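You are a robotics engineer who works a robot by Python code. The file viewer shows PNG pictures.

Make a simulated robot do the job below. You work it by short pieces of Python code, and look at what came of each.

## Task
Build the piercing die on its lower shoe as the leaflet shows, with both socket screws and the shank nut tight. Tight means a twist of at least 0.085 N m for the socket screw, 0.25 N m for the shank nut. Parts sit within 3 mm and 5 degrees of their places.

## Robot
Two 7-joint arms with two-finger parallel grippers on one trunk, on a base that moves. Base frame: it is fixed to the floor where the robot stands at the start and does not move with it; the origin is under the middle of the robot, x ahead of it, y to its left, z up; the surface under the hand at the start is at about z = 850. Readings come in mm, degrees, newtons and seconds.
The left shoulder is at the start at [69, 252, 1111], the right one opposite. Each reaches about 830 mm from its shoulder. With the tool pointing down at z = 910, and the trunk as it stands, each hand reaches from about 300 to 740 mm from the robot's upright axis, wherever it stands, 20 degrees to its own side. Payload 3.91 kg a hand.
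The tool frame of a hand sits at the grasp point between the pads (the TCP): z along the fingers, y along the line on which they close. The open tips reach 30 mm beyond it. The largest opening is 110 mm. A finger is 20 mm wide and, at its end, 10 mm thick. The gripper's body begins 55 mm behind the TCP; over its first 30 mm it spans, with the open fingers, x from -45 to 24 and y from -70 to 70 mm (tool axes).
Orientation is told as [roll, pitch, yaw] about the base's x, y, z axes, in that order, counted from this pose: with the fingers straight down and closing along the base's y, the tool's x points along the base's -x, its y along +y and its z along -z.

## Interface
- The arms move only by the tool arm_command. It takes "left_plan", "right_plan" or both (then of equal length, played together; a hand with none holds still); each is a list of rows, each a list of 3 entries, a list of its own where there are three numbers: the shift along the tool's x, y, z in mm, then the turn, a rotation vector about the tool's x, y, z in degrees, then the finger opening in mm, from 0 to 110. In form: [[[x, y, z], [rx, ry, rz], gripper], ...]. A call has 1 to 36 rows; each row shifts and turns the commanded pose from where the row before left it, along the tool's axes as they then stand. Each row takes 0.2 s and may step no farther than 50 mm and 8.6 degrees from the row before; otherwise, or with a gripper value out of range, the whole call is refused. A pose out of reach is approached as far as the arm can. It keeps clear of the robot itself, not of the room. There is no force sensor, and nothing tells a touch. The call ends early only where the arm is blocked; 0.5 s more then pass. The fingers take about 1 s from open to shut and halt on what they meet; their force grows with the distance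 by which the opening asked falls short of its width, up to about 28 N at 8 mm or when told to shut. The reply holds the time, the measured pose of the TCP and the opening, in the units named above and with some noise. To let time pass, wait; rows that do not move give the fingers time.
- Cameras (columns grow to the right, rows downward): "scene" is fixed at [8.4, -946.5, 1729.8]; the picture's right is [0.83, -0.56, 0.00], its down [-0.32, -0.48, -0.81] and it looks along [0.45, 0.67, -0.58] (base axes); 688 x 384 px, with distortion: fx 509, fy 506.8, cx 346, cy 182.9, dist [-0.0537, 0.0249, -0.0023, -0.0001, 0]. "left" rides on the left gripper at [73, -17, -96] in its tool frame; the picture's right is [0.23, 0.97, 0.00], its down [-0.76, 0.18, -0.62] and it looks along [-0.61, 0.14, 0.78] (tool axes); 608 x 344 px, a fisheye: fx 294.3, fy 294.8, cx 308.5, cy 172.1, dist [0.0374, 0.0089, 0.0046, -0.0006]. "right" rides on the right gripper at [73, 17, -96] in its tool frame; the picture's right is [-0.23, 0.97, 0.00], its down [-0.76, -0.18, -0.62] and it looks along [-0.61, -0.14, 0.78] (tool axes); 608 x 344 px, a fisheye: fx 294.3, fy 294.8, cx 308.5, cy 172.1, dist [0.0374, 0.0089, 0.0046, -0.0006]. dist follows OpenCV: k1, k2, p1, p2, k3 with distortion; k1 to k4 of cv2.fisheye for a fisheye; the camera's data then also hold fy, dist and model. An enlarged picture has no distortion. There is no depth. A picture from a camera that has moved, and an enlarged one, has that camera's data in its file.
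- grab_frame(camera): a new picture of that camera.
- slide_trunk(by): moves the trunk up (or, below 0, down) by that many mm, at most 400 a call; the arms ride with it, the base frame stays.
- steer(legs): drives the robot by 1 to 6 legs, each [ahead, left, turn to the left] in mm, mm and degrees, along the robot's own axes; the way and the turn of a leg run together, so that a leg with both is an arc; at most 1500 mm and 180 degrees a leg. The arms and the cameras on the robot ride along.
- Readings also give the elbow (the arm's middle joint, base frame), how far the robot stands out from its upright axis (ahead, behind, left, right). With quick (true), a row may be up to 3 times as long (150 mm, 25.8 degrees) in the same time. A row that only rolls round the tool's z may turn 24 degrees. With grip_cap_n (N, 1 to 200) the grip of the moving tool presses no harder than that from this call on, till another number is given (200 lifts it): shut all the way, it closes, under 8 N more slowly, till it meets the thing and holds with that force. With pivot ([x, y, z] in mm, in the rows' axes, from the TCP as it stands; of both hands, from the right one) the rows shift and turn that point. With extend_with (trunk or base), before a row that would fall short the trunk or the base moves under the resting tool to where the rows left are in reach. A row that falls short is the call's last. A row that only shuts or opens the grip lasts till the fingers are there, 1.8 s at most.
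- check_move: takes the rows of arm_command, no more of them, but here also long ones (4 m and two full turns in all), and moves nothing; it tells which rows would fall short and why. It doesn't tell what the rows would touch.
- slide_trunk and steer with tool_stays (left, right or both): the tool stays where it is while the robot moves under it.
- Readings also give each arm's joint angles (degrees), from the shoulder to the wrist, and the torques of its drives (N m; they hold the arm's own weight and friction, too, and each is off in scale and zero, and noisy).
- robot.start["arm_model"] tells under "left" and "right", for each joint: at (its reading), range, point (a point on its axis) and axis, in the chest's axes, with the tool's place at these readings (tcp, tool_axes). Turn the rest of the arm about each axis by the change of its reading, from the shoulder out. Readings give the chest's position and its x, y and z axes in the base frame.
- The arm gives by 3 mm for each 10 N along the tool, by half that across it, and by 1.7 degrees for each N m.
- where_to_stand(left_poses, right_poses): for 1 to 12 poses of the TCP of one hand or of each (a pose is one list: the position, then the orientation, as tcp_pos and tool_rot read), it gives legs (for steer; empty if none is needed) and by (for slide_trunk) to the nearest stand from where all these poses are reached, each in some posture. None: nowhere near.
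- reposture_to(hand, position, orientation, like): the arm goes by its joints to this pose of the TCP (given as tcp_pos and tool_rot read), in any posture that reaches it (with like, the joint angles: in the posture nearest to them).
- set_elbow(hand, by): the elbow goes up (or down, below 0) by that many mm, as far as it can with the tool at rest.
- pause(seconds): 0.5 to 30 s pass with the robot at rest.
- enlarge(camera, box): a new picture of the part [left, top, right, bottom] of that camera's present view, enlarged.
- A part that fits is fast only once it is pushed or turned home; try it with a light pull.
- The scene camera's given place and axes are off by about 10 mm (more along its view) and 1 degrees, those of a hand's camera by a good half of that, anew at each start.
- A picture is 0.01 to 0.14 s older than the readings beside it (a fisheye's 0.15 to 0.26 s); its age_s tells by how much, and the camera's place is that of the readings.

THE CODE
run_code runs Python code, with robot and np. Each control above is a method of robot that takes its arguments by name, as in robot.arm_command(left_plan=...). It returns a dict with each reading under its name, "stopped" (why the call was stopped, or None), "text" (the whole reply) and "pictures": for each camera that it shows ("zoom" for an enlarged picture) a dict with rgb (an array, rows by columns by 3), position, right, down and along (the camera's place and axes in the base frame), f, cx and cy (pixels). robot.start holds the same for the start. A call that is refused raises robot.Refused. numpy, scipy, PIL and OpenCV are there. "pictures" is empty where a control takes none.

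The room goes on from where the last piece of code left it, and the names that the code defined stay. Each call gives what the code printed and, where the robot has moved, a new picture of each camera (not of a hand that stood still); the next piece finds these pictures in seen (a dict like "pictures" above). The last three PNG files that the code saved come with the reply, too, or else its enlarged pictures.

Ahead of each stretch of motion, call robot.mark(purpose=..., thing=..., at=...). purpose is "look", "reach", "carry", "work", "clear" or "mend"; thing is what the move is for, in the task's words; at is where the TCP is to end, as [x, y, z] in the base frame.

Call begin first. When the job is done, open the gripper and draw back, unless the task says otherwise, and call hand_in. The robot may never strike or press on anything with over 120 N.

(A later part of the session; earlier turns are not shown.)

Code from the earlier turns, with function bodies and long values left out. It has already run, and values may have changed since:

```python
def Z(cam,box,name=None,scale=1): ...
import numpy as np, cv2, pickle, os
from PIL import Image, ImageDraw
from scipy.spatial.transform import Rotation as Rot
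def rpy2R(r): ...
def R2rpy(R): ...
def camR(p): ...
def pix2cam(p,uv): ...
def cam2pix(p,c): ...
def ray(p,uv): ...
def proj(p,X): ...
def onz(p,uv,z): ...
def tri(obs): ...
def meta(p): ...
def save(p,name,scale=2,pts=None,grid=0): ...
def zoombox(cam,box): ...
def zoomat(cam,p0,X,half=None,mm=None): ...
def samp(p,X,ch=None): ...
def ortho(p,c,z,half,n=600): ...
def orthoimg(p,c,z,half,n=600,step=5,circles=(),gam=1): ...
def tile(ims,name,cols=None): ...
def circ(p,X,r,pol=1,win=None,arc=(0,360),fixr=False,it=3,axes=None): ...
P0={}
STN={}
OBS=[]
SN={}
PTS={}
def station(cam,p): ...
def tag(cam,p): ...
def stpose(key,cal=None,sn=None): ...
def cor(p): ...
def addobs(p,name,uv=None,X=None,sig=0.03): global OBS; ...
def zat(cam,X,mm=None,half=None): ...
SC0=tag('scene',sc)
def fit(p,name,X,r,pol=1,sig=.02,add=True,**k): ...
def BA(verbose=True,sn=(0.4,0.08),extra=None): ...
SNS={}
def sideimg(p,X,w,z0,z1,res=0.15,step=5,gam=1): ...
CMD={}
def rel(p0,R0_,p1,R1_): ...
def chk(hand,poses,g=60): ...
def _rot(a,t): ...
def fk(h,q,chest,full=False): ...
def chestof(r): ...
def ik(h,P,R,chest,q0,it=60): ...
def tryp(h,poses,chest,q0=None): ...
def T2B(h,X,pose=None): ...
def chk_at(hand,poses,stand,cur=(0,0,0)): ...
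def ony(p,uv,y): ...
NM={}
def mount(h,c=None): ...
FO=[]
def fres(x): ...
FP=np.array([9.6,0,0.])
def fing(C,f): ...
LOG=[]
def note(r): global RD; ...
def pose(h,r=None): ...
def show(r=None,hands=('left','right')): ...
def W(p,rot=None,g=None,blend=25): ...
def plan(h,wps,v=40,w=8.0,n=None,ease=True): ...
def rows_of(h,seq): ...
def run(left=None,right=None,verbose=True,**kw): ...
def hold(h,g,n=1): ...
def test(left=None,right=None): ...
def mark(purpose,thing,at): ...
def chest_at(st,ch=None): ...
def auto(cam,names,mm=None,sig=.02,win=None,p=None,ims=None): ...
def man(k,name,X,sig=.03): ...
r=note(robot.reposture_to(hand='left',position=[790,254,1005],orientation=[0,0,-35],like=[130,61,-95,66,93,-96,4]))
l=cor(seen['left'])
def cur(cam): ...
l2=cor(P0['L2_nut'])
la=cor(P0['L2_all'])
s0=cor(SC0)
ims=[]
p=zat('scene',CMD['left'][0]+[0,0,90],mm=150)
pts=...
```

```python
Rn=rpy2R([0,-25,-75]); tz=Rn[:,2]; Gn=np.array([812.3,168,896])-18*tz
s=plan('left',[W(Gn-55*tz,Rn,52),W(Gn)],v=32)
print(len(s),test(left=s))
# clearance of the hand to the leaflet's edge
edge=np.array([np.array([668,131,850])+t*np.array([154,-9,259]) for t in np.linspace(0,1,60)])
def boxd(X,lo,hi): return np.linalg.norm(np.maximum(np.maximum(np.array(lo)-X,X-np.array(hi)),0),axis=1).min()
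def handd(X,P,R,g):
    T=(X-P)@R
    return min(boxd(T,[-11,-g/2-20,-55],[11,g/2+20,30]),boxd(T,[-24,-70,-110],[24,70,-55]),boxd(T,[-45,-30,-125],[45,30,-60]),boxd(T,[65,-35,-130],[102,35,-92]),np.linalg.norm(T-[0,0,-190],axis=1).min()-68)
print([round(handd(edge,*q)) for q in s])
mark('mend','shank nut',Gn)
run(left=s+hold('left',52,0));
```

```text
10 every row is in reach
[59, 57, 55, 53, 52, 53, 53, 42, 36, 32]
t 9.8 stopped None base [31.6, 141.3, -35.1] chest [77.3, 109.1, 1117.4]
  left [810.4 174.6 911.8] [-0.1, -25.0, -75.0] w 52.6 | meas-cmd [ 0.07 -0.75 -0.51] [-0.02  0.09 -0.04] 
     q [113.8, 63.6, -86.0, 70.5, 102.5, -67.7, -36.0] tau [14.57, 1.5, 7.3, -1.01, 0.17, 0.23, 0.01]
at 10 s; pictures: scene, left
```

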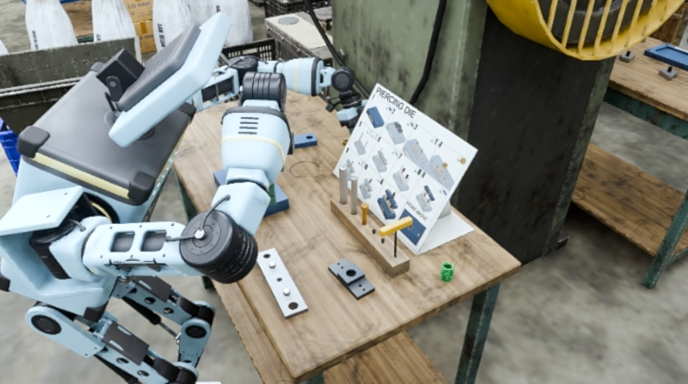

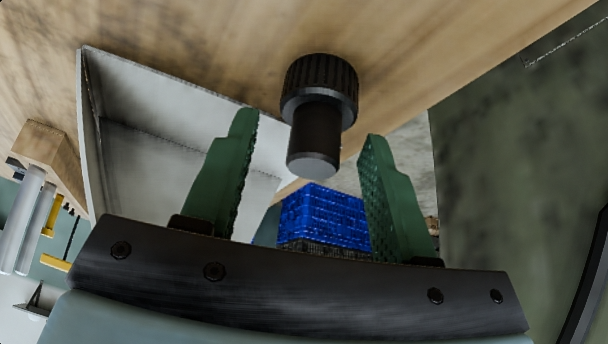

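```python
P0['L3_nut']=zat('left',[812,168,880],mm=36)
sideimg(cor(P0['L3_nut']),[812.3,168],28,835,920,res=.12).save('a.png')
r=run(left=hold('left',0)); 
if 20<r['left_grip_width']<27:
    NUT=np.array([632,228.]); Gn2=Gn+np.r_[NUT-[812.3,168],0]
    mark('mend','shank nut',Gn2)
    s=plan('left',[W(Gn+[-4,6,35]),W(Gn2+[0,0,35]),W(Gn2+[0,0,6])],v=36)
    s+=[(Gn2+[0,0,2],Rn,0),(Gn2+[0,0,-.3],Rn,0)]
    print([round(handd(edge,q[0],q[1],25)) for q in s],test(left=s))
    run(left=s)
```

```text
t 10.6 stopped None base [31.6, 141.3, -35.1] chest [77.2, 109.2, 1117.4]
  left [810.2 174.6 912. ] [-0.1, -25.0, -75.0] w 24.1 | meas-cmd [-0.13 -0.75 -0.31] [-0.02  0.09 -0.04] 
     q [113.8, 63.5, -85.9, 70.5, 102.5, -67.7, -36.0] tau [14.55, 1.16, 7.13, -1.52, 0.18, 0.16, -0.04]
[35, 38, 42, 46, 62, 79, 95, 97, 95, 94, 94] every row is in reach
t 13.1 stopped None base [31.6, 141.3, -35.1] chest [77.4, 109.3, 1117.4]
  left [629.9 235.  911.5] [-0.1, -25.0, -75.0] w 24.1 | meas-cmd [-0.13 -0.35 -0.51] [-0.02  0.09 -0.04] 
     q [108.6, 93.0, -84.2, 119.7, 94.4, -61.3, -14.8] tau [6.75, 3.28, 7.9, -1.59, 0.13, 0.49, -0.04]
at 13 s; pictures: scene, left, a.png
```

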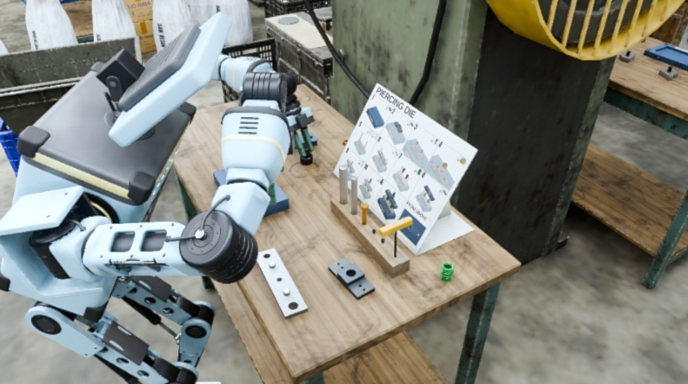

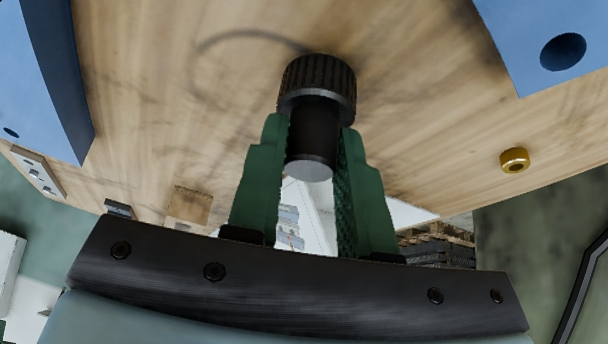

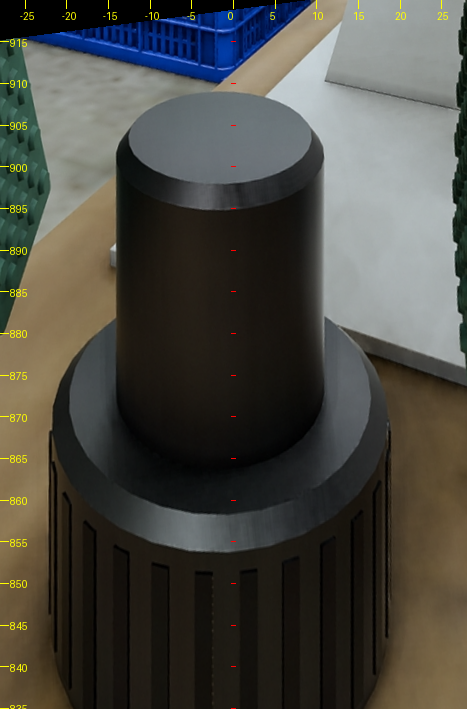

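```python
def camtcp(e,h):
    p=e['cams'][h]; R=camR(p)@NM[h][1].T; return p['position']-R@NM[h][0],R
for e in LOG:
    for h in e['cams']:
        if h!='scene':
            P,R=camtcp(e,h); Pm,Rm=pose(h,e); ch=chestof(e); Pf,Rf=fk(h,e[h+'_joint angles'],ch)
            print(e['time'],h,'cam-meas',P-Pm,np.degrees(Rot.from_matrix(R@Rm.T).as_rotvec()),'fk-meas',Pf-Pm)
ims=[]
auto('left',['btnTop'],ims=ims,win=4);auto('left',['upB'],ims=ims,win=4)
l3=cor(P0['L3_nut']); X,r_,e=circ(l3,[811,168,904],11,0,win=2); print(X,r_,e); ims.append(orthoimg(l3,X,X[2],16,n=250,circles=[(X[0],X[1],r_)]))
addobs(l3,'nut2',X=X,sig=.04); man('L2_nut','nut2',[812.4,168.1,907.5],.03)
tile(ims,'a.png')
BA(verbose=['btnTop','hL','dieC','nut2','upB'],sn=(0.5,0.08))
for k,v in SN.items(): print(k[:4],v)
```

```text
left btnTop off [-2.3   1.82  0.  ] d=16.88 e=0.38 REJECT
  left upB off [-2.47  1.36  0.  ] d=22.13 e=0.08 
[813.84 168.58 904.  ] 10.938956483735089 0.026480314637900015
cost 21.5 n 73
left [-0.02 -4.23 -0.11 -0.43 -0.48 -0.4 ] +- [0.3  0.5  0.81 0.09 0.09 0.07]
right [-8.89  0.9   3.44  0.28  0.27 -0.3 ] +- [0.3  0.5  0.82 0.1  0.09 0.07]
scene [-5.84  1.03 -8.47 -0.36 -0.36 -0.03] +- [2.2  2.26 2.66 0.09 0.09 0.1 ]
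btnTop [795.63 250.54 859.31] +- [0.64 0.51 1.08]
dieC [ 465.29 -263.91  874.04] +- [0.62 0.72 0.99]
hL [416.67 260.4  884.7 ] +- [0.53 0.39 0.85]
nut2 [814.9  165.89 902.29] +- [0.67 0.96 1.08]
upB [699.31 327.87 868.29] +- [0.65 0.48 0.87]
('left', np.float64(353.8), np.float64(349.6), np.float64(1229.9)) [-0.09 -0.18  0.51 -0.06 -0.01 -0.02]
('right', np.float64(355.4), np.float64(-44.2), np.float64(1234.9)) [-0.67 -0.4  -1.23 -0.01  0.04 -0.03]
('left', np.float64(522.8), np.float64(219.8), np.float64(1231.2)) [ 0.66 -0.04 -0.06  0.02 -0.06  0.03]
('right', np.float64(297.8), np.float64(-102.2), np.float64(1233.1)) [ 0.05  0.36  0.53 -0.01 -0.01  0.07]
('left', np.float64(719.9), np.float64(282.1), np.float64(1102.1)) [-0.09  0.34 -0.07  0.02  0.01  0.01]
('left', np.float64(585.6), np.float64(334.8), np.float64(968.7)) [ 0.29 -0.06  0.35  0.01 -0.02 -0.01]
('left', np.float64(766.6), np.float64(274.5), np.float64(967.2)) [-0.12 -0.03 -0.04  0.    0.   -0.  ]
at 13 s; pictures: a.png
```

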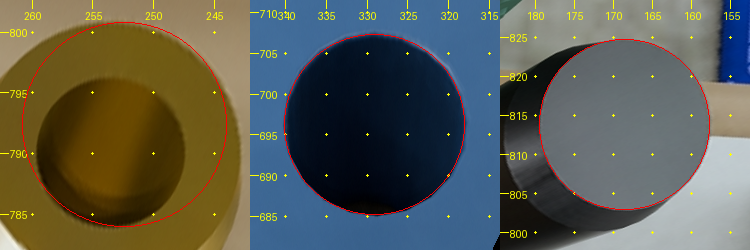

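```python
ims=[]
auto('left',['btnTop'],ims=ims,win=2.5);auto('left',['hR'],ims=ims,win=3,sig=.04)
BA(verbose=['btnTop','hL','dieC','nut2','upB'],sn=(0.5,0.08))
p=cor(zat('left',PTS['btnTop'],mm=22)); ims.append(sideimg(p,PTS['btnTop'],16,835,870,res=.08,step=2))
tile(ims,'a.png')
for k,(cam,t,R) in STN.items():
    if cam!='scene': Rt=R@NM[cam][1].T; print(cam,t-Rt@NM[cam][0],R2rpy(Rt))
for e in LOG: print(e['time'],e['left_tcp_pos'],e['left_tool_rot'],fk('left',e['left_joint angles'],chestof(e))[0],'|',e['right_tcp_pos'],fk('right',e['right_joint angles'],chestof(e))[0])
```

```text
left btnTop off [-0.43  0.18  0.  ] d=12.53 e=0.02 
  left hR off [-1.9   0.96  0.  ] d=18.88 e=0.44 REJECT
cost 21.6 n 74
left [-0.06 -4.21 -0.12 -0.43 -0.47 -0.4 ] +- [0.28 0.5  0.81 0.09 0.09 0.07]
right [-8.9   0.91  3.45  0.28  0.27 -0.3 ] +- [0.3  0.5  0.82 0.1  0.09 0.07]
scene [-5.86  1.11 -8.41 -0.36 -0.36 -0.02] +- [2.2  2.25 2.66 0.09 0.09 0.1 ]
btnTop [795.73 250.55 859.09] +- [0.53 0.5  0.88]
dieC [ 465.26 -263.87  874.01] +- [0.62 0.72 0.99]
hL [416.65 260.42 884.7 ] +- [0.53 0.39 0.85]
nut2 [814.9  165.95 902.34] +- [0.67 0.94 1.07]
upB [699.28 327.89 868.3 ] +- [0.65 0.46 0.87]
left [ 426.71  366.59 1133.83] [-0.08  0.04  0.1 ]
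right [ 428.28  -61.26 1138.82] [ 0.04  0.06 -0.1 ]
right [ 347.7  -157.99 1137.02] [  0.21   0.02 -35.34]
left [ 592.26  191.88 1135.13] [  0.03   0.06 -35.06]
left [ 788.93  254.02 1005.76] [ -0.21   0.22 -35.04]
left [810.54 175.76 911.03] [ -0.11 -25.01 -74.97]
left [629.66 236.19 912.41] [ -0.04 -24.93 -74.94]
2.2 [592.9, 192.1, 1136.3] [0.1, 0.0, -35.1] [ 593.13  191.16 1135.01] | [346.8, -157.6, 1137.4] [ 347.25 -158.8  1136.42]
7.4 [790.9, 253.8, 1004.3] [-0.2, 0.1, -34.9] [ 788.84  252.78 1004.86] | [347.7, -158.4, 1136.6] [ 346.63 -158.18 1137.83]
9.8 [810.4, 174.6, 911.8] [-0.1, -25.0, -75.0] [811.93 176.38 911.68] | [347.8, -158.4, 1136.9] [ 348.44 -157.76 1137.59]
10.6 [810.2, 174.6, 912.0] [-0.1, -25.0, -75.0] [811.76 175.14 912.38] | [347.7, -158.4, 1136.7] [ 348.54 -157.43 1137.62]
13.1 [629.9, 235.0, 911.5] [-0.1, -25.0, -75.0] [630.44 236.89 911.47] | [347.9, -158.3, 1136.8] [ 348.73 -157.31 1137.59]
at 13 s; pictures: a.png
```

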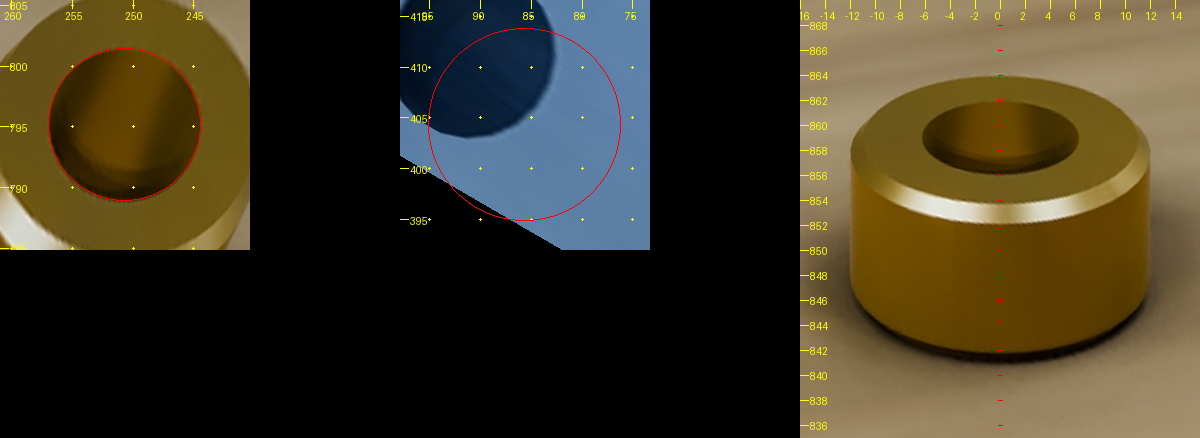

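```python
FREE={'left':True,'right':False}
def fuse(cam,tc,Rc,Pm,Rm,cmd=None):
    Rt=Rc@NM[cam][1].T; Pc=tc-Rt@NM[cam][0]
    if cmd is None: P=.45*Pc+.55*Pm; R=Rot.from_matrix([Rt,Rm]).mean().as_matrix()
    else: P=.25*Pc+.35*Pm+.4*cmd[0]; R=Rot.from_matrix([Rt,Rm,cmd[1]]).mean().as_matrix()
    return P+R@NM[cam][0],R@NM[cam][1]
def station(cam,p):
    key=(cam,)+tuple(float(x) for x in np.round(p['position'],1))+tuple(float(x) for x in np.round(p['along'],4)) if cam!='scene' else ('scene',)
    if key not in STN:
        Pm,Rm=pose(cam); ok=FREE[cam] and np.linalg.norm(Pm-CMD[cam][0])<1.8
        STN[key]=(cam,)+fuse(cam,np.array(p['position'],float),camR(p),Pm,Rm,CMD[cam] if ok else None)
    return key
def toolpose(key):
    t,R=stpose(key); mt,mR=mount(key[0]); Rt=R@mR.T; return t-Rt@mt,Rt
ks=[k for k in STN if k[0]!='scene']; src=[robot.start,robot.start,LOG[0],LOG[0],LOG[1],LOG[2],LOG[4]]
for k,e in zip(ks,src):
    cam,t,R=STN[k]; cmd=None
    if cam=='left' and e['time']>7: cmd=e['cmd']['left'] if e['time']>8 else (np.array([790,254,1005.]),rpy2R([0,0,-35]))
    STN[k]=(cam,)+fuse(cam,t,R,*pose(cam,e),cmd)
p=cor(zat('left',[411,91,884.7],mm=30)); X,r_,e=circ(p,[411.5,91.5,884.7],8.3,1,win=3); print(X,r_,e); addobs(p,'hR',X=X,sig=.04)
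orthoimg(p,X,X[2],25,n=400,circles=[(X[0],X[1],r_)]).save('a.png')
BA(verbose=['btnTop','hL','dieC','nut2','upB'],sn=(0.5,0.06))
for k,v in SN.items(): print(k[:4],v)
```

```text
[412.42  91.52 884.7 ] 8.260316792142943 0.050487908554815775
cost 25.6 n 75
left [ 0.25 -4.18 -0.61 -0.49 -0.56 -0.42] +- [0.26 0.48 0.78 0.08 0.08 0.06]
right [-8.66  0.91  2.96  0.2   0.16 -0.27] +- [0.27 0.49 0.8  0.09 0.08 0.06]
scene [ -7.92   1.45 -11.29  -0.35  -0.25  -0.04] +- [2.18 2.23 2.58 0.09 0.09 0.1 ]
btnTop [796.49 250.09 859.29] +- [0.5  0.48 0.85]
dieC [ 464.96 -264.81  874.03] +- [0.58 0.66 0.96]
hL [416.96 260.34 884.28] +- [0.48 0.38 0.78]
nut2 [814.76 166.65 904.08] +- [0.65 0.92 1.06]
upB [700.38 327.78 867.96] +- [0.56 0.45 0.83]
('left', np.float64(353.8), np.float64(349.6), np.float64(1229.9)) [-0.14  0.17  0.   -0.01 -0.   -0.03]
('right', np.float64(355.4), np.float64(-44.2), np.float64(1234.9)) [-0.6  -0.79 -0.84 -0.01  0.02 -0.02]
('left', np.float64(522.8), np.float64(219.8), np.float64(1231.2)) [ 0.65 -0.16 -0.75  0.04 -0.03 -0.01]
('right', np.float64(297.8), np.float64(-102.2), np.float64(1233.1)) [ 0.13  0.15  0.33 -0.01 -0.01  0.03]
('left', np.float64(719.9), np.float64(282.1), np.float64(1102.1)) [-0.47  0.05 -0.18  0.01  0.01 -0.01]
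('left', np.float64(585.6), np.float64(334.8), np.float64(968.7)) [ 0.16  0.51  1.33 -0.03  0.04  0.03]
('left', np.float64(766.6), np.float64(274.5), np.float64(967.2)) [ 0.3   0.08  0.11 -0.   -0.    0.  ]
at 13 s; pictures: a.png
```

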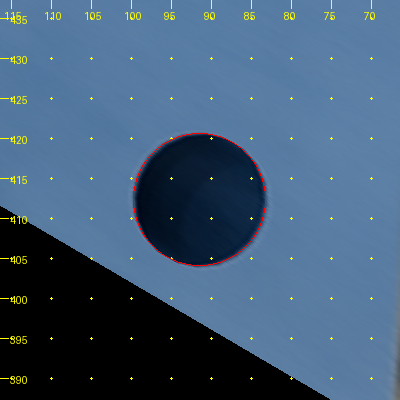

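```python
B=PTS['btnTop']; Gb=np.array([B[0],B[1],B[2]-6.3+30]); Rb=rpy2R([0,0,-75])
mark('clear','shank nut',Gn2-55*tz)
run(left=hold('left',42),verbose=False)
mark('reach','die button',Gb)
s=plan('left',[W(Gn2-20*tz+[0,0,40]),W(Gb+[0,0,60],Rb),W(Gb+[0,0,8])],v=36)+[(Gb+[0,0,2],Rb,42),(Gb,Rb,42)]
print([q[0].round() for q in s]); print([round(handd(edge,*q)) for q in s],test(left=s))
run(left=s)
p=cor(zat('left',B,mm=35)); X,r_,e=circ(p,B,6.27,0,win=2.5); P,R=toolpose(p['key']); print(X,r_,e,'in tool',R.T@(X-P))
if e<.1: addobs(p,'btnTop',X=X,sig=.05)
save(p,'a.png',1.3)
```

```text
[array([629., 238., 928.]), array([633., 243., 962.]), array([666., 245., 964.]), array([701., 246., 959.]), array([736., 248., 953.]), array([771., 249., 947.]), array([796., 250., 926.]), array([796., 250., 902.]), array([796., 250., 891.]), array([796., 250., 885.]), array([796., 250., 883.])]
[99, 109, 105, 99, 90, 77, 62, 60, 59, 59, 59] every row is in reach
t 16.1 stopped None base [31.6, 141.3, -35.1] chest [75.9, 109.4, 1122.0]
  left [796.5 249.8 882.8] [-0.2, 0.2, -75.1] w 42.0 | meas-cmd [ 0.01 -0.29 -0.19] [ 0.14  0.24 -0.1 ] 
     q [111.1, 61.6, -85.1, 67.3, 87.4, -87.1, -34.4] tau [14.95, 1.9, 6.49, -1.14, -0.1, -0.02, 0.04]
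[796.59 250.36 859.29] 6.316274892118926 0.01156934020552125 in tool [ 0.11 -0.04 23.59]
at 16 s; pictures: scene, left, a.png
```

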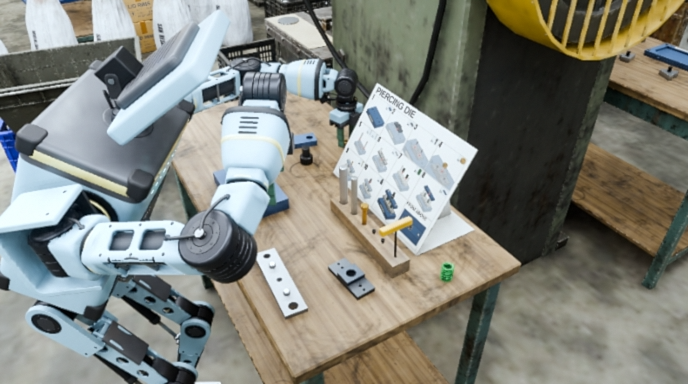

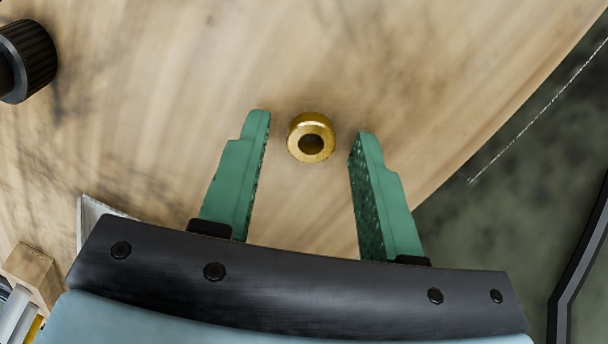

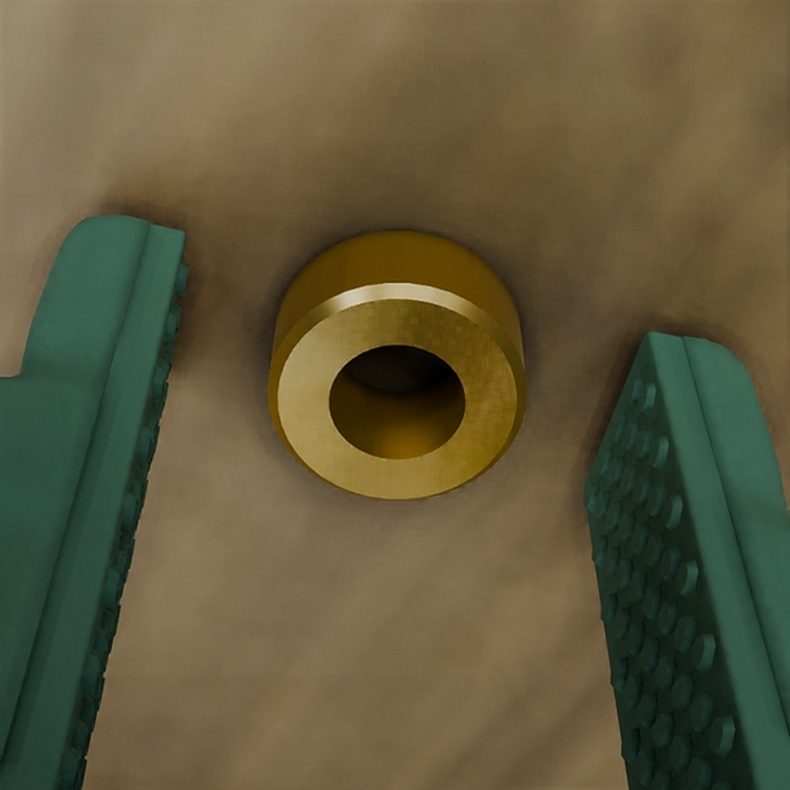

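```python
for sx,sy,uv in [(1,-1,(186,231)),(1,1,(651,331)),(-1,1,(583,497))]: FO.append(('left',sx,sy,42.,pix2cam(p,(np.array(uv)+.5)/1.3-.5)[0]))
BA(verbose=['btnTop','hL','dieC'],sn=(0.5,0.06)); print(FP)
r=run(left=hold('left',0))
base=robot.grab_frame(camera='left')['pictures']['left']
def vcam(h,P,R,base):
    mt,mR=mount(h); q=dict(base); q['position']=np.array(P)+R@mt; q['right'],q['down'],q['along']=(R@mR).T; return q
C0=(PTS['hL']+PTS['hR'])/2
T=[PTS['hL'],PTS['hR'],PTS['sL']+[0,0,15],PTS['sR']+[0,0,15],C0+[0,0,26],PTS['sL']+[0,0,60],PTS['sR']+[0,0,60]]
ims=[]
for P,rot in [([545,300,975],[0,-15,-120]),([560,290,985],[0,-30,-140]),([560,310,985],[0,-25,-110]),([555,300,985],[0,-35,-150])]:
    q=vcam('left',P,rpy2R(rot),base); print(P,rot,q['position'].round(),proj(q,T).round().tolist())
    save(base,'t.png',1,proj(q,T)); ims.append(Image.open('t.png').copy())
    tryp('left',[P+rot],chest_at((0,145,0)),q0=[127,33,-92,88,97,-93,-40])
tile(ims,'a.png',2); os.remove('t.png')
```

```text
cost 30.7 n 76
left [ 0.15 -4.35 -1.25 -0.49 -0.53 -0.45] +- [0.22 0.45 0.68 0.07 0.07 0.05]
right [-8.69  0.85  2.2   0.18  0.16 -0.3 ] +- [0.27 0.48 0.67 0.09 0.08 0.06]
scene [ -7.9    1.09 -12.4   -0.36  -0.26  -0.08] +- [2.14 2.23 2.5  0.09 0.09 0.1 ]
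btnTop [796.26 250.45 859.38] +- [0.4  0.41 0.81]
dieC [ 464.78 -264.9   874.3 ] +- [0.54 0.65 0.93]
hL [416.43 260.45 884.55] +- [0.39 0.36 0.74]
[9.8  0.88 0.03]
t 16.9 stopped None base [31.6, 141.3, -35.1] chest [75.9, 109.4, 1122.0]
  left [796.5 249.7 882.7] [-0.2, 0.2, -75.1] w 22.3 | meas-cmd [ 0.01 -0.39 -0.29] [ 0.14  0.24 -0.1 ] 
     q [111.1, 61.6, -85.1, 67.3, 87.4, -87.1, -34.4] tau [14.93, 2.11, 6.52, -1.18, -0.05, -0.11, -0.01]
[545, 300, 975] [0, -15, -120] [ 579.  395. 1046.] [[190.0, 135.0], [262.0, 227.0], [213.0, 183.0], [244.0, 219.0], [227.0, 212.0], [201.0, 225.0], [237.0, 255.0]]
[545, 300, 975, 0, -15, -120] [122.  35. -86.  86. 106. -90. -68.] err 0.0 [ 356.  563. 1126.]
[560, 290, 985] [0, -30, -140] [ 636.  377. 1028.] [[225.0, 109.0], [325.0, 175.0], [259.0, 146.0], [301.0, 171.0], [280.0, 169.0], [251.0, 187.0], [296.0, 207.0]]
[560, 290, 985, 0, -30, -140] [ 118.   27.  -82.   66.  116. -102.  -96.] err 0.0 [ 377.  520. 1112.]
[560, 310, 985] [0, -25, -110] [ 581.  419. 1038.] [[170.0, 93.0], [230.0, 180.0], [188.0, 139.0], [213.0, 172.0], [199.0, 166.0], [174.0, 180.0], [204.0, 208.0]]
[560, 310, 985, 0, -25, -110] [119.  38. -82.  82. 112. -87. -65.] err 0.0 [ 349.  577. 1115.]
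[555, 300, 985] [0, -35, -150] [ 648.  374. 1018.] [[263.0, 106.0], [369.0, 163.0], [300.0, 139.0], [344.0, 161.0], [322.0, 160.0], [293.0, 180.0], [339.0, 197.0]]
[555, 300, 985, 0, -35, -150] [ 118.   24.  -82.   60.  119. -109. -107.] err 0.0 [ 383.  506. 1109.]
at 17 s; pictures: scene, left, a.png
```

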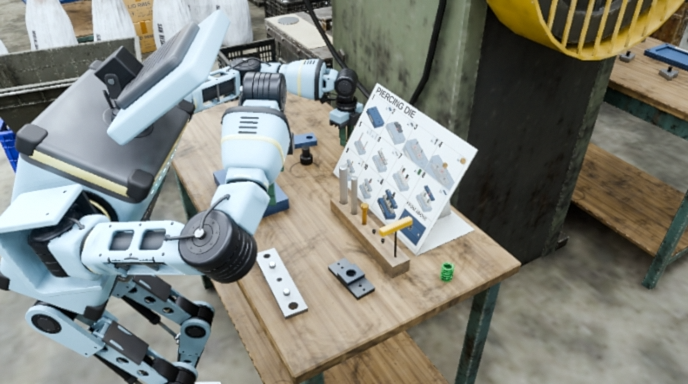

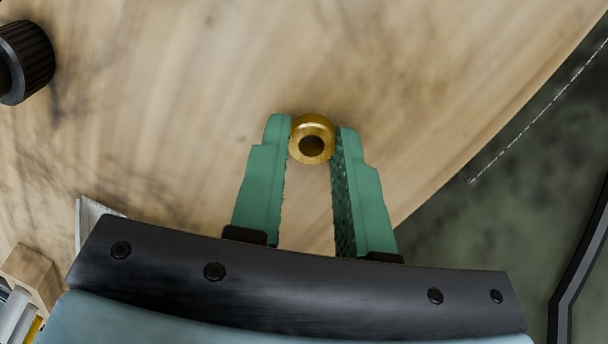

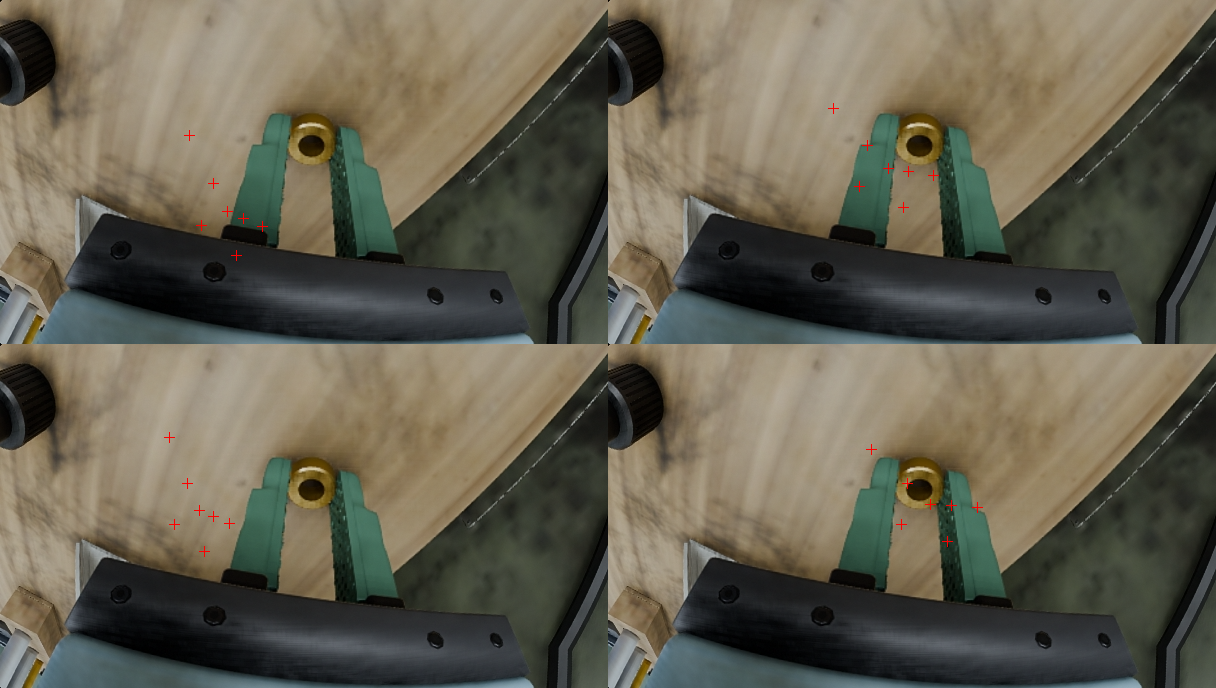

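```python
OBSP=np.array([580,258,985.]); OBSR=rpy2R([0,-28,-120])
q=vcam('left',OBSP,OBSR,base); print(q['position'].round(),proj(q,T).round().tolist())
CMD['right']=[np.array([347.8,-158.2,1137.]),rpy2R([0.2,0,-35.3]),110.]
D=PTS['dieC']; dd=PTS['die1']-PTS['die4']; dyaw=np.degrees(np.arctan2(-dd[0],dd[1])); print(dyaw)
sl=plan('left',[W(Gb+[0,0,50]),W([730,262,985],[0,-10,-90],blend=40),W(OBSP,OBSR)],v=36)
sr=plan('right',[W([D[0],D[1],1010],[0,0,-8],64)],n=len(sl))
print(len(sl),test(left=sl,right=sr),[round(handd(edge,q[0],q[1],24)) for q in sl])
mark('carry','die button',OBSP)
r=run(left=sl,right=sr)
```

```text
[ 621.  364. 1032.] [[141.0, 70.0], [234.0, 161.0], [170.0, 117.0], [209.0, 153.0], [188.0, 146.0], [155.0, 160.0], [199.0, 190.0]]
1.6095845657648271
10 every row is in reach [60, 65, 87, 101, 112, 111, 116, 131, 145, 151]
t 19.6 stopped None base [31.6, 141.3, -35.1] chest [76.0, 109.3, 1121.9]
  left [581.5 258.  984.9] [0.0, -28.0, -120.0] w 22.3 | meas-cmd [ 1.5  0.  -0.1] [-0.  0. -0.] 
     q [115.6, 93.9, -79.6, 115.3, 118.3, -83.6, -63.3] tau [5.72, 0.68, 7.19, -2.16, 0.34, 0.13, 0.04]
  right [ 465.1 -265.  1010.2] [-0.1, 0.2, -7.9] w 64.5 | meas-cmd [ 0.32 -0.1   0.2 ] [-0.07  0.21  0.1 ] 
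     q [127.4, 16.8, -88.2, 72.7, -83.4, 96.7, -150.8] tau [20.79, -2.89, 8.07, -1.52, 0.14, 0.13, 0.0]
at 20 s; pictures: scene, right, left
```

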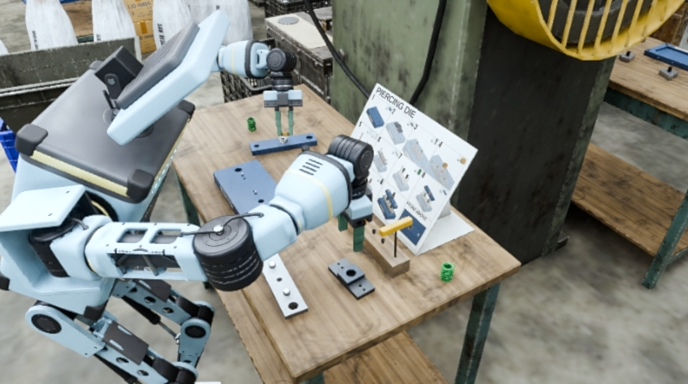

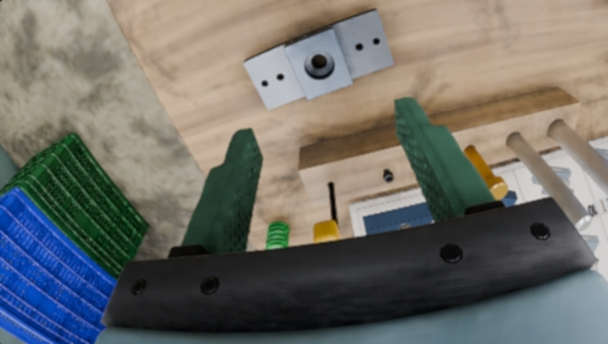

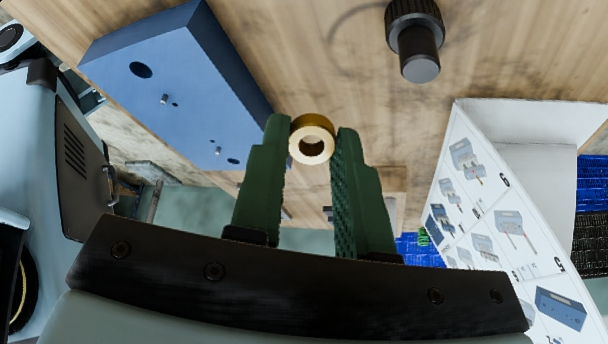

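```python
FREE['right']=True
ims=[]
auto('right',['die1','die2','die3','die4','dieC'],ims=ims)
auto('left',['hL','sL'],ims=ims,sig=.03); auto('left',['hR','sR'],ims=ims,sig=.03)
tile(ims,'a.png',5)
BA(verbose=['hL','hR','sL','sR','dieC','die1','die4'],sn=(0.5,0.06))
mark('reach','die block',[465,-265,893])
r=note(robot.steer(legs=[[-31.7,-6.0,35.1]],tool_stays='both')); show()
```

```text
right die1 off [ 1.24 -0.39  0.  ] d=6.15 e=0.03 
  right die2 off [ 1.27 -0.37  0.  ] d=6.64 e=0.03 
  right die3 off [ 1.32 -0.26  0.  ] d=6.59 e=0.03 
  right die4 off [ 1.32 -0.26  0.  ] d=6.10 e=0.03 
  right dieC off [ 1.2  -0.33  0.  ] d=24.72 e=0.05 
  left hL off [ 0.22 -0.1   0.  ] d=22.12 e=0.04 
  left sL off [0.37 0.01 0.  ] d=6.32 e=0.04 
  left hR off [0.64 0.18 0.  ] d=17.10 e=0.05 
  left sR off [0.52 0.06 0.  ] d=6.30 e=0.05 
cost 33.4 n 85
left [ 0.1  -4.44 -1.23 -0.51 -0.51 -0.47] +- [0.2  0.42 0.56 0.06 0.06 0.05]
right [-8.78  0.8   2.17  0.16  0.19 -0.32] +- [0.26 0.46 0.59 0.09 0.08 0.06]
scene [ -7.05   1.39 -12.71  -0.34  -0.28  -0.12] +- [2.07 2.19 2.11 0.09 0.08 0.1 ]
die1 [ 463.92 -214.3   862.39] +- [0.42 0.39 0.75]
die4 [ 466.89 -315.94  862.39] +- [0.48 0.54 0.75]
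dieC [ 465.29 -265.07  874.14] +- [0.45 0.45 0.78]
hL [416.5  260.31 884.52] +- [0.34 0.32 0.61]
hR [406.12  84.38 884.52] +- [0.31 0.31 0.61]
sL [413.43 208.34 884.52] +- [0.32 0.31 0.61]
sR [409.19 136.36 884.52] +- [0.31 0.3  0.61]
t 25.1 stopped None base [1.2, 141.2, -0.6] chest [53.7, 142.3, 1120.9]
  left [581.4 256.9 985.3] [0.0, -28.2, -120.3] w 22.3 | meas-cmd [ 1.4 -1.1  0.3] [-0.17  0.1  -0.3 ] 
     q [119.5, 27.3, -83.2, 69.9, 115.5, -90.1, -75.8] tau [20.15, -0.01, 6.94, -0.94, 0.37, 0.05, 0.05]
  right [ 463.4 -267.3 1010.9] [-0.2, 0.2, -7.9] w 64.5 | meas-cmd [-1.38 -2.4   0.9 ] [-0.17  0.23  0.1 ] 
     q [131.1, 71.3, -89.2, 106.0, -82.8, 101.0, -136.9] tau [12.28, -5.15, 8.34, -1.6, 0.19, 0.09, 0.03]
at 25 s; pictures: scene, a.png
```

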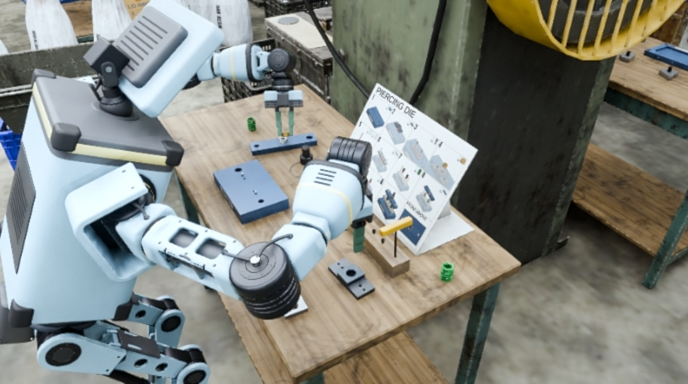

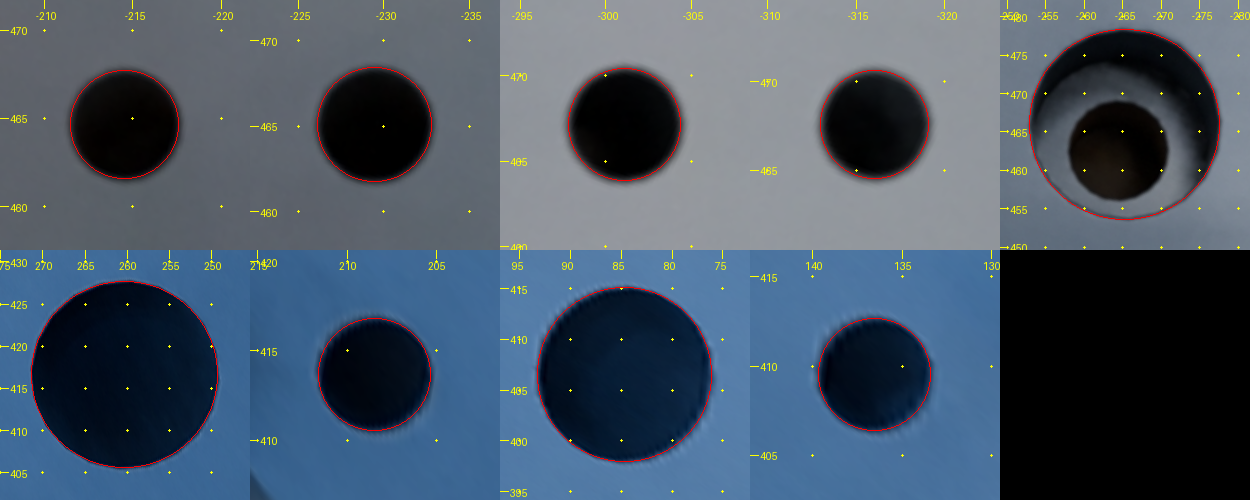

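```python
FREE.update(left=False,right=False)
pR=auto('right',['die1','die2','die3','die4','dieC'])
pL=auto('left',['hL','sL'],sig=.03); auto('left',['hR','sR'],sig=.03)
BA(verbose=['hL','hR','sL','sR','dieC','die1','die4'],sn=(0.5,0.06))
for h,p in(('right',pR),('left',pL)):
    P,R=toolpose(p['key']); print(h,P,R2rpy(R),SN[p['key']]); CMD[h][0]=.5*(P+pose(h)[0]); CMD[h][1]=Rot.from_matrix([R,pose(h)[1]]).mean().as_matrix()
FREE.update(left=True,right=True)
D=(PTS['die1']+PTS['die4'])/2; dd=PTS['die1']-PTS['die4']; dyaw=np.degrees(np.arctan2(-dd[0],dd[1])); print(D,dyaw)
Gd=D+[0,0,31.6]; Rd=rpy2R([0,0,dyaw])
s=plan('right',[W(Gd+[0,0,35],Rd,58),W(Gd)],v=32)
print(test(right=s)); r=run(right=s)
pR=auto('right',['die1'],sig=.04);auto('right',['die4'],sig=.04);auto('right',['dieC'],sig=.04)
```

```text
right die1 off [-0.05 -0.46  0.  ] d=6.18 e=0.03 
  right die2 off [-0.07 -0.45  0.  ] d=6.65 e=0.02 
  right die3 off [-0.14 -0.43  0.  ] d=6.57 e=0.02 
  right die4 off [-0.15 -0.42  0.  ] d=6.09 e=0.03 
  right dieC off [-0.14 -0.45  0.  ] d=24.72 e=0.05 
  left hL off [-2.65 -0.98  0.  ] d=22.37 e=0.04 
  left sL off [-2.76 -1.48  0.  ] d=6.39 e=0.04 
  left hR off [-3.09 -2.66  0.  ] d=17.35 e=0.05 
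  left sR off [1.1  1.14 0.  ] d=6.08 e=0.32 REJECT
cost 36.9 n 93
left [ 0.06 -4.3  -1.58 -0.49 -0.49 -0.46] +- [0.2  0.41 0.52 0.05 0.06 0.05]
right [-8.81  0.91  1.82  0.17  0.2  -0.33] +- [0.25 0.46 0.57 0.08 0.07 0.06]
scene [ -6.71   1.25 -13.46  -0.34  -0.3   -0.11] +- [2.04 2.17 1.96 0.09 0.08 0.09]
die1 [ 463.79 -214.33  862.57] +- [0.39 0.33 0.7 ]
die4 [ 466.75 -316.02  862.58] +- [0.44 0.46 0.7 ]
dieC [ 465.15 -265.14  874.32] +- [0.41 0.38 0.73]
hL [416.23 260.4  884.94] +- [0.31 0.3  0.56]
hR [405.88  84.43 884.93] +- [0.28 0.29 0.57]
sL [413.18 208.4  884.93] +- [0.3  0.29 0.56]
sR [408.95 136.41 884.93] +- [0.29 0.29 0.57]
right [ 463.44 -266.67 1010.63] [-0.16  0.24 -7.84] [ 0.07  0.33  0.04  0.01 -0.    0.02]
left [581.38 257.07 984.68] [  -0.04  -28.09 -120.23] [ 0.55  0.02 -0.74  0.02 -0.05  0.01]
[ 465.27 -265.18  862.58] 1.6629273810757326
every row is in reach
t 26.7 stopped None base [1.2, 141.2, -0.6] chest [53.8, 142.5, 1120.9]
  right [ 464.4 -267.2  893.9] [0.0, -0.3, 1.6] w 58.0 | meas-cmd [-0.87 -2.02 -0.28] [ 0.01 -0.3  -0.06] 
     q [117.7, 72.5, -93.1, 108.1, -92.0, 85.8, -146.2] tau [11.06, -2.61, 8.57, -0.88, 0.09, -0.03, -0.03]
  right die1 off [-1.06 -1.67  0.  ] d=6.22 e=0.01 
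  right die4 off [-1.24  0.87  0.  ] d=6.16 e=0.02 
  right dieC off [-1.23 -0.46  0.  ] d=24.18 e=0.09
at 27 s; pictures: scene, right, 174_zoom.png, 176_zoom.png, 178_zoom.png
```

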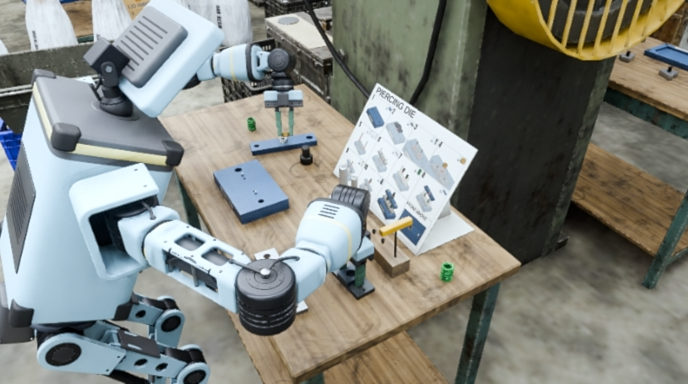

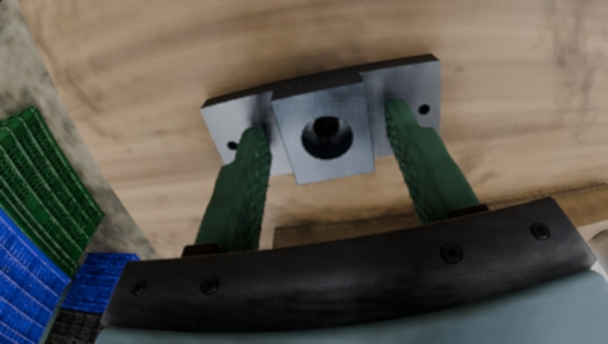

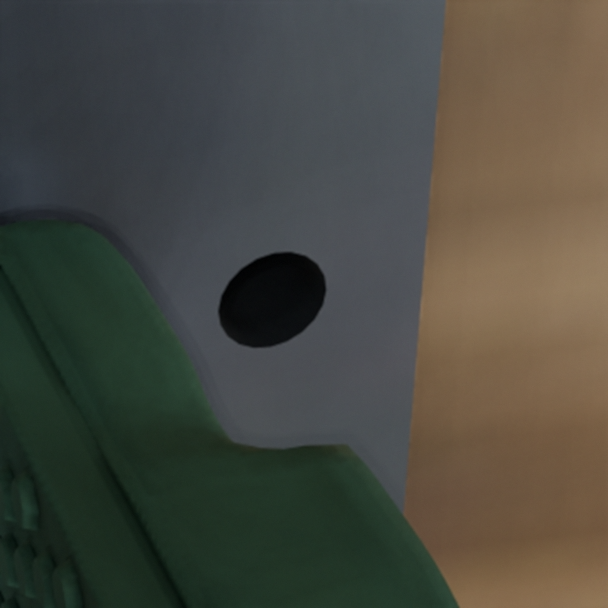

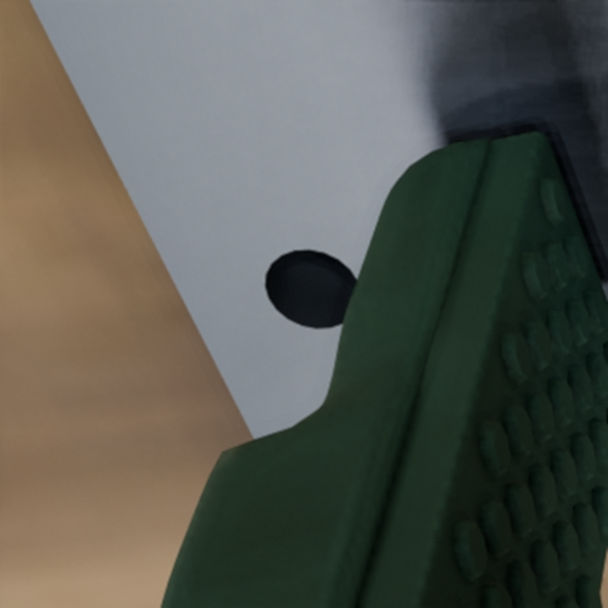

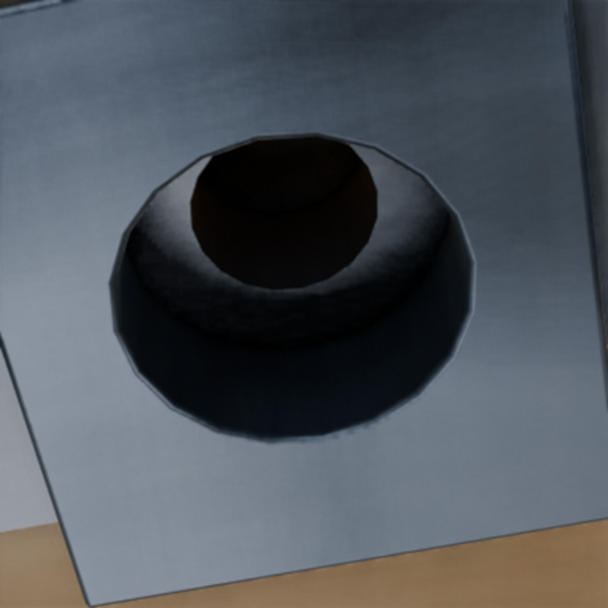

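```python
badk=pR['key']; OBS[:]=[o for o in OBS if o[0]!=badk]
print(pR['age_s'])
r=note(robot.pause(seconds=0.5)); show()
pR=auto('right',['die1'],sig=.04);auto('right',['die4'],sig=.04);auto('right',['dieC'],sig=.04)
pL=auto('left',['hL','sL'],sig=.03); auto('left',['hR','sR'],sig=.03)
Image.new('RGB',(8,8)).save('a.png')
```

```text
0.189
t 27.2 stopped None base [1.2, 141.2, -0.6] chest [53.8, 142.6, 1120.9]
  left [581.5 257.1 985.3] [0.0, -28.2, -120.3] w 22.3 | meas-cmd [0.11 0.12 0.31] [-0.06  0.01 -0.03] 
     q [119.6, 27.3, -83.2, 69.9, 115.5, -90.1, -75.7] tau [19.77, 0.15, 6.95, -1.16, 0.44, 0.05, 0.01]
  right [ 464.5 -267.   894.1] [0.0, -0.3, 1.6] w 58.0 | meas-cmd [-0.77 -1.82 -0.08] [ 0.01 -0.3  -0.06] 
     q [117.7, 72.5, -93.1, 108.1, -91.9, 85.8, -146.2] tau [12.17, -1.94, 8.7, -0.77, 0.12, 0.05, 0.04]
  right die1 off [ 0.38 -0.41  0.  ] d=6.35 e=0.01 
  right die4 off [0.32 0.   0.  ] d=6.30 e=0.02 
  right dieC off [ 0.43 -0.29  0.  ] d=24.75 e=0.10 
  left hL off [-0.63  0.82  0.  ] d=22.27 e=0.04 
  left sL off [-0.73  0.58  0.  ] d=6.33 e=0.04 
  left hR off [-0.98  0.04  0.  ] d=17.23 e=0.06 
  left sR off [-0.9   0.27  0.  ] d=6.37 e=0.05
at 27 s; pictures: scene, a.png
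```

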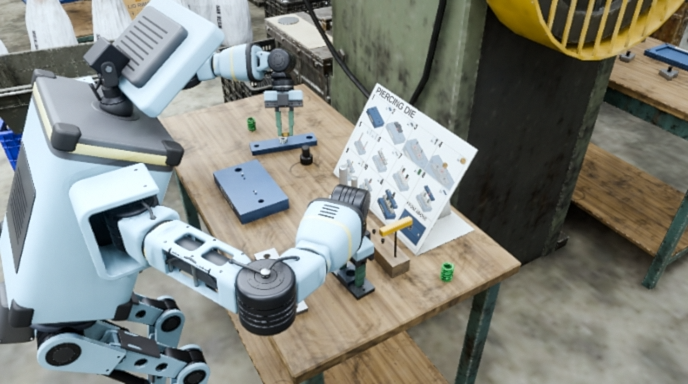

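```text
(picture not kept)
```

```python
ks=[k for k in STN if k[0]!='scene']
for k in ks: print(k[:4],sum(o[0]==k for o in OBS))
for k in ks[2:]: SNS[k]=(2.,.2)
for k in ks[2:5]: SNS[k]=(1.,.12)
for k in (pR['key'],pL['key']): SNS[k]=(.6,.08)
p=cor(zat('right',CMD['right'][0]+[0,0,-25],mm=45)); save(p,'a.png',2)
BA(verbose=['hL','hR','sL','sR','dieC','die1','die2','die3','die4'],sn=(0.6,0.06))
for k in ks: print(k[:4],SN.get(k))
P,R=toolpose(pR['key']); print(P,R2rpy(R)); print([R.T@(PTS[n]-P) for n in('die1','die4','dieC')])
```

```text
('left', np.float64(353.8), np.float64(349.6), np.float64(1229.9)) 15
('right', np.float64(355.4), np.float64(-44.2), np.float64(1234.9)) 21
('right', np.float64(297.8), np.float64(-102.2), np.float64(1233.1)) 9
('left', np.float64(522.8), np.float64(219.8), np.float64(1231.2)) 6
('left', np.float64(719.9), np.float64(282.1), np.float64(1102.1)) 2
('left', np.float64(766.6), np.float64(274.5), np.float64(967.2)) 1
('left', np.float64(585.6), np.float64(334.8), np.float64(968.7)) 3
('left', 762.7, 316.9, 979.2) 1
('right', 395.1, -238.2, 1106.3) 5
('left', 620.9, 362.5, 1036.0) 4
('right', 393.8, -239.7, 1106.5) 5
('left', 620.7, 360.4, 1036.0) 3
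('right', 392.4, -249.6, 988.9) 0
('right', 392.5, -249.5, 989.1) 3
('left', 620.8, 360.7, 1036.0) 4
cost 21.9 n 100
left [-0.07 -4.47 -1.29 -0.51 -0.45 -0.45] +- [0.24 0.46 0.67 0.08 0.08 0.06]
right [-8.8   0.79  2.01  0.16  0.21 -0.3 ] +- [0.27 0.49 0.66 0.1  0.08 0.07]
scene [ -5.43   1.88 -14.03  -0.31  -0.34  -0.06] +- [2.28 2.24 2.19 0.1  0.09 0.1 ]
die1 [ 464.24 -214.14  861.98] +- [0.49 0.43 0.82]
die2 [ 464.67 -229.12  861.98] +- [0.49 0.44 0.82]
die3 [ 466.72 -300.98  861.98] +- [0.54 0.53 0.82]
die4 [ 467.16 -315.94  861.98] +- [0.55 0.56 0.82]
dieC [ 465.6  -265.02  873.73] +- [0.52 0.48 0.84]
hL [416.54 260.62 885.14] +- [0.44 0.38 0.71]
hR [406.15  84.73 885.15] +- [0.38 0.36 0.71]
sL [413.47 208.65 885.14] +- [0.41 0.36 0.71]
sR [409.23 136.69 885.14] +- [0.39 0.35 0.71]
('left', np.float64(353.8), np.float64(349.6), np.float64(1229.9)) [-0.27  0.36  0.72 -0.01 -0.03 -0.02]
('right', np.float64(355.4), np.float64(-44.2), np.float64(1234.9)) [-0.19 -0.59 -0.83 -0.    0.01  0.01]
('right', np.float64(297.8), np.float64(-102.2), np.float64(1233.1)) [ 0.44 -0.02  0.24 -0.02 -0.01  0.05]
('left', np.float64(522.8), np.float64(219.8), np.float64(1231.2)) [ 1.52  0.2  -0.69  0.03  0.03 -0.  ]
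('left', np.float64(719.9), np.float64(282.1), np.float64(1102.1)) [-0.28  0.61 -0.19  0.02  0.01 -0.  ]
('left', np.float64(766.6), np.float64(274.5), np.float64(967.2)) [ 0.59  0.15  0.21 -0.   -0.    0.  ]
('left', np.float64(585.6), np.float64(334.8), np.float64(968.7)) [ 0.07  0.63  2.43 -0.04  0.03  0.02]
('left', 762.7, 316.9, 979.2) [-0.11 -0.23  0.1  -0.    0.    0.  ]
('right', 395.1, -238.2, 1106.3) [-0.46  0.11  0.02  0.03  0.04 -0.03]
('left', 620.9, 362.5, 1036.0) [-0.31  0.22  0.52 -0.05  0.02 -0.06]
('right', 393.8, -239.7, 1106.5) [ 0.36  0.41 -0.05  0.01  0.02  0.04]
('left', 620.7, 360.4, 1036.0) [ 0.67  0.43 -0.53  0.01 -0.03  0.03]
('right', 392.4, -249.6, 988.9) None
('right', 392.5, -249.5, 989.1) [-0.36  0.37  0.18 -0.01 -0.    0.01]
('left', 620.8, 360.7, 1036.0) [ 0.18 -0.57 -0.09  0.01 -0.01  0.04]
[ 465.   -265.54  894.  ] [-0.06 -0.28  1.62]
[array([-0.54, 51.44, 31.97]), array([ -0.58, -50.4 ,  32.08]), array([-0.51,  0.52, 20.27])]
at 27 s; pictures: a.png
```

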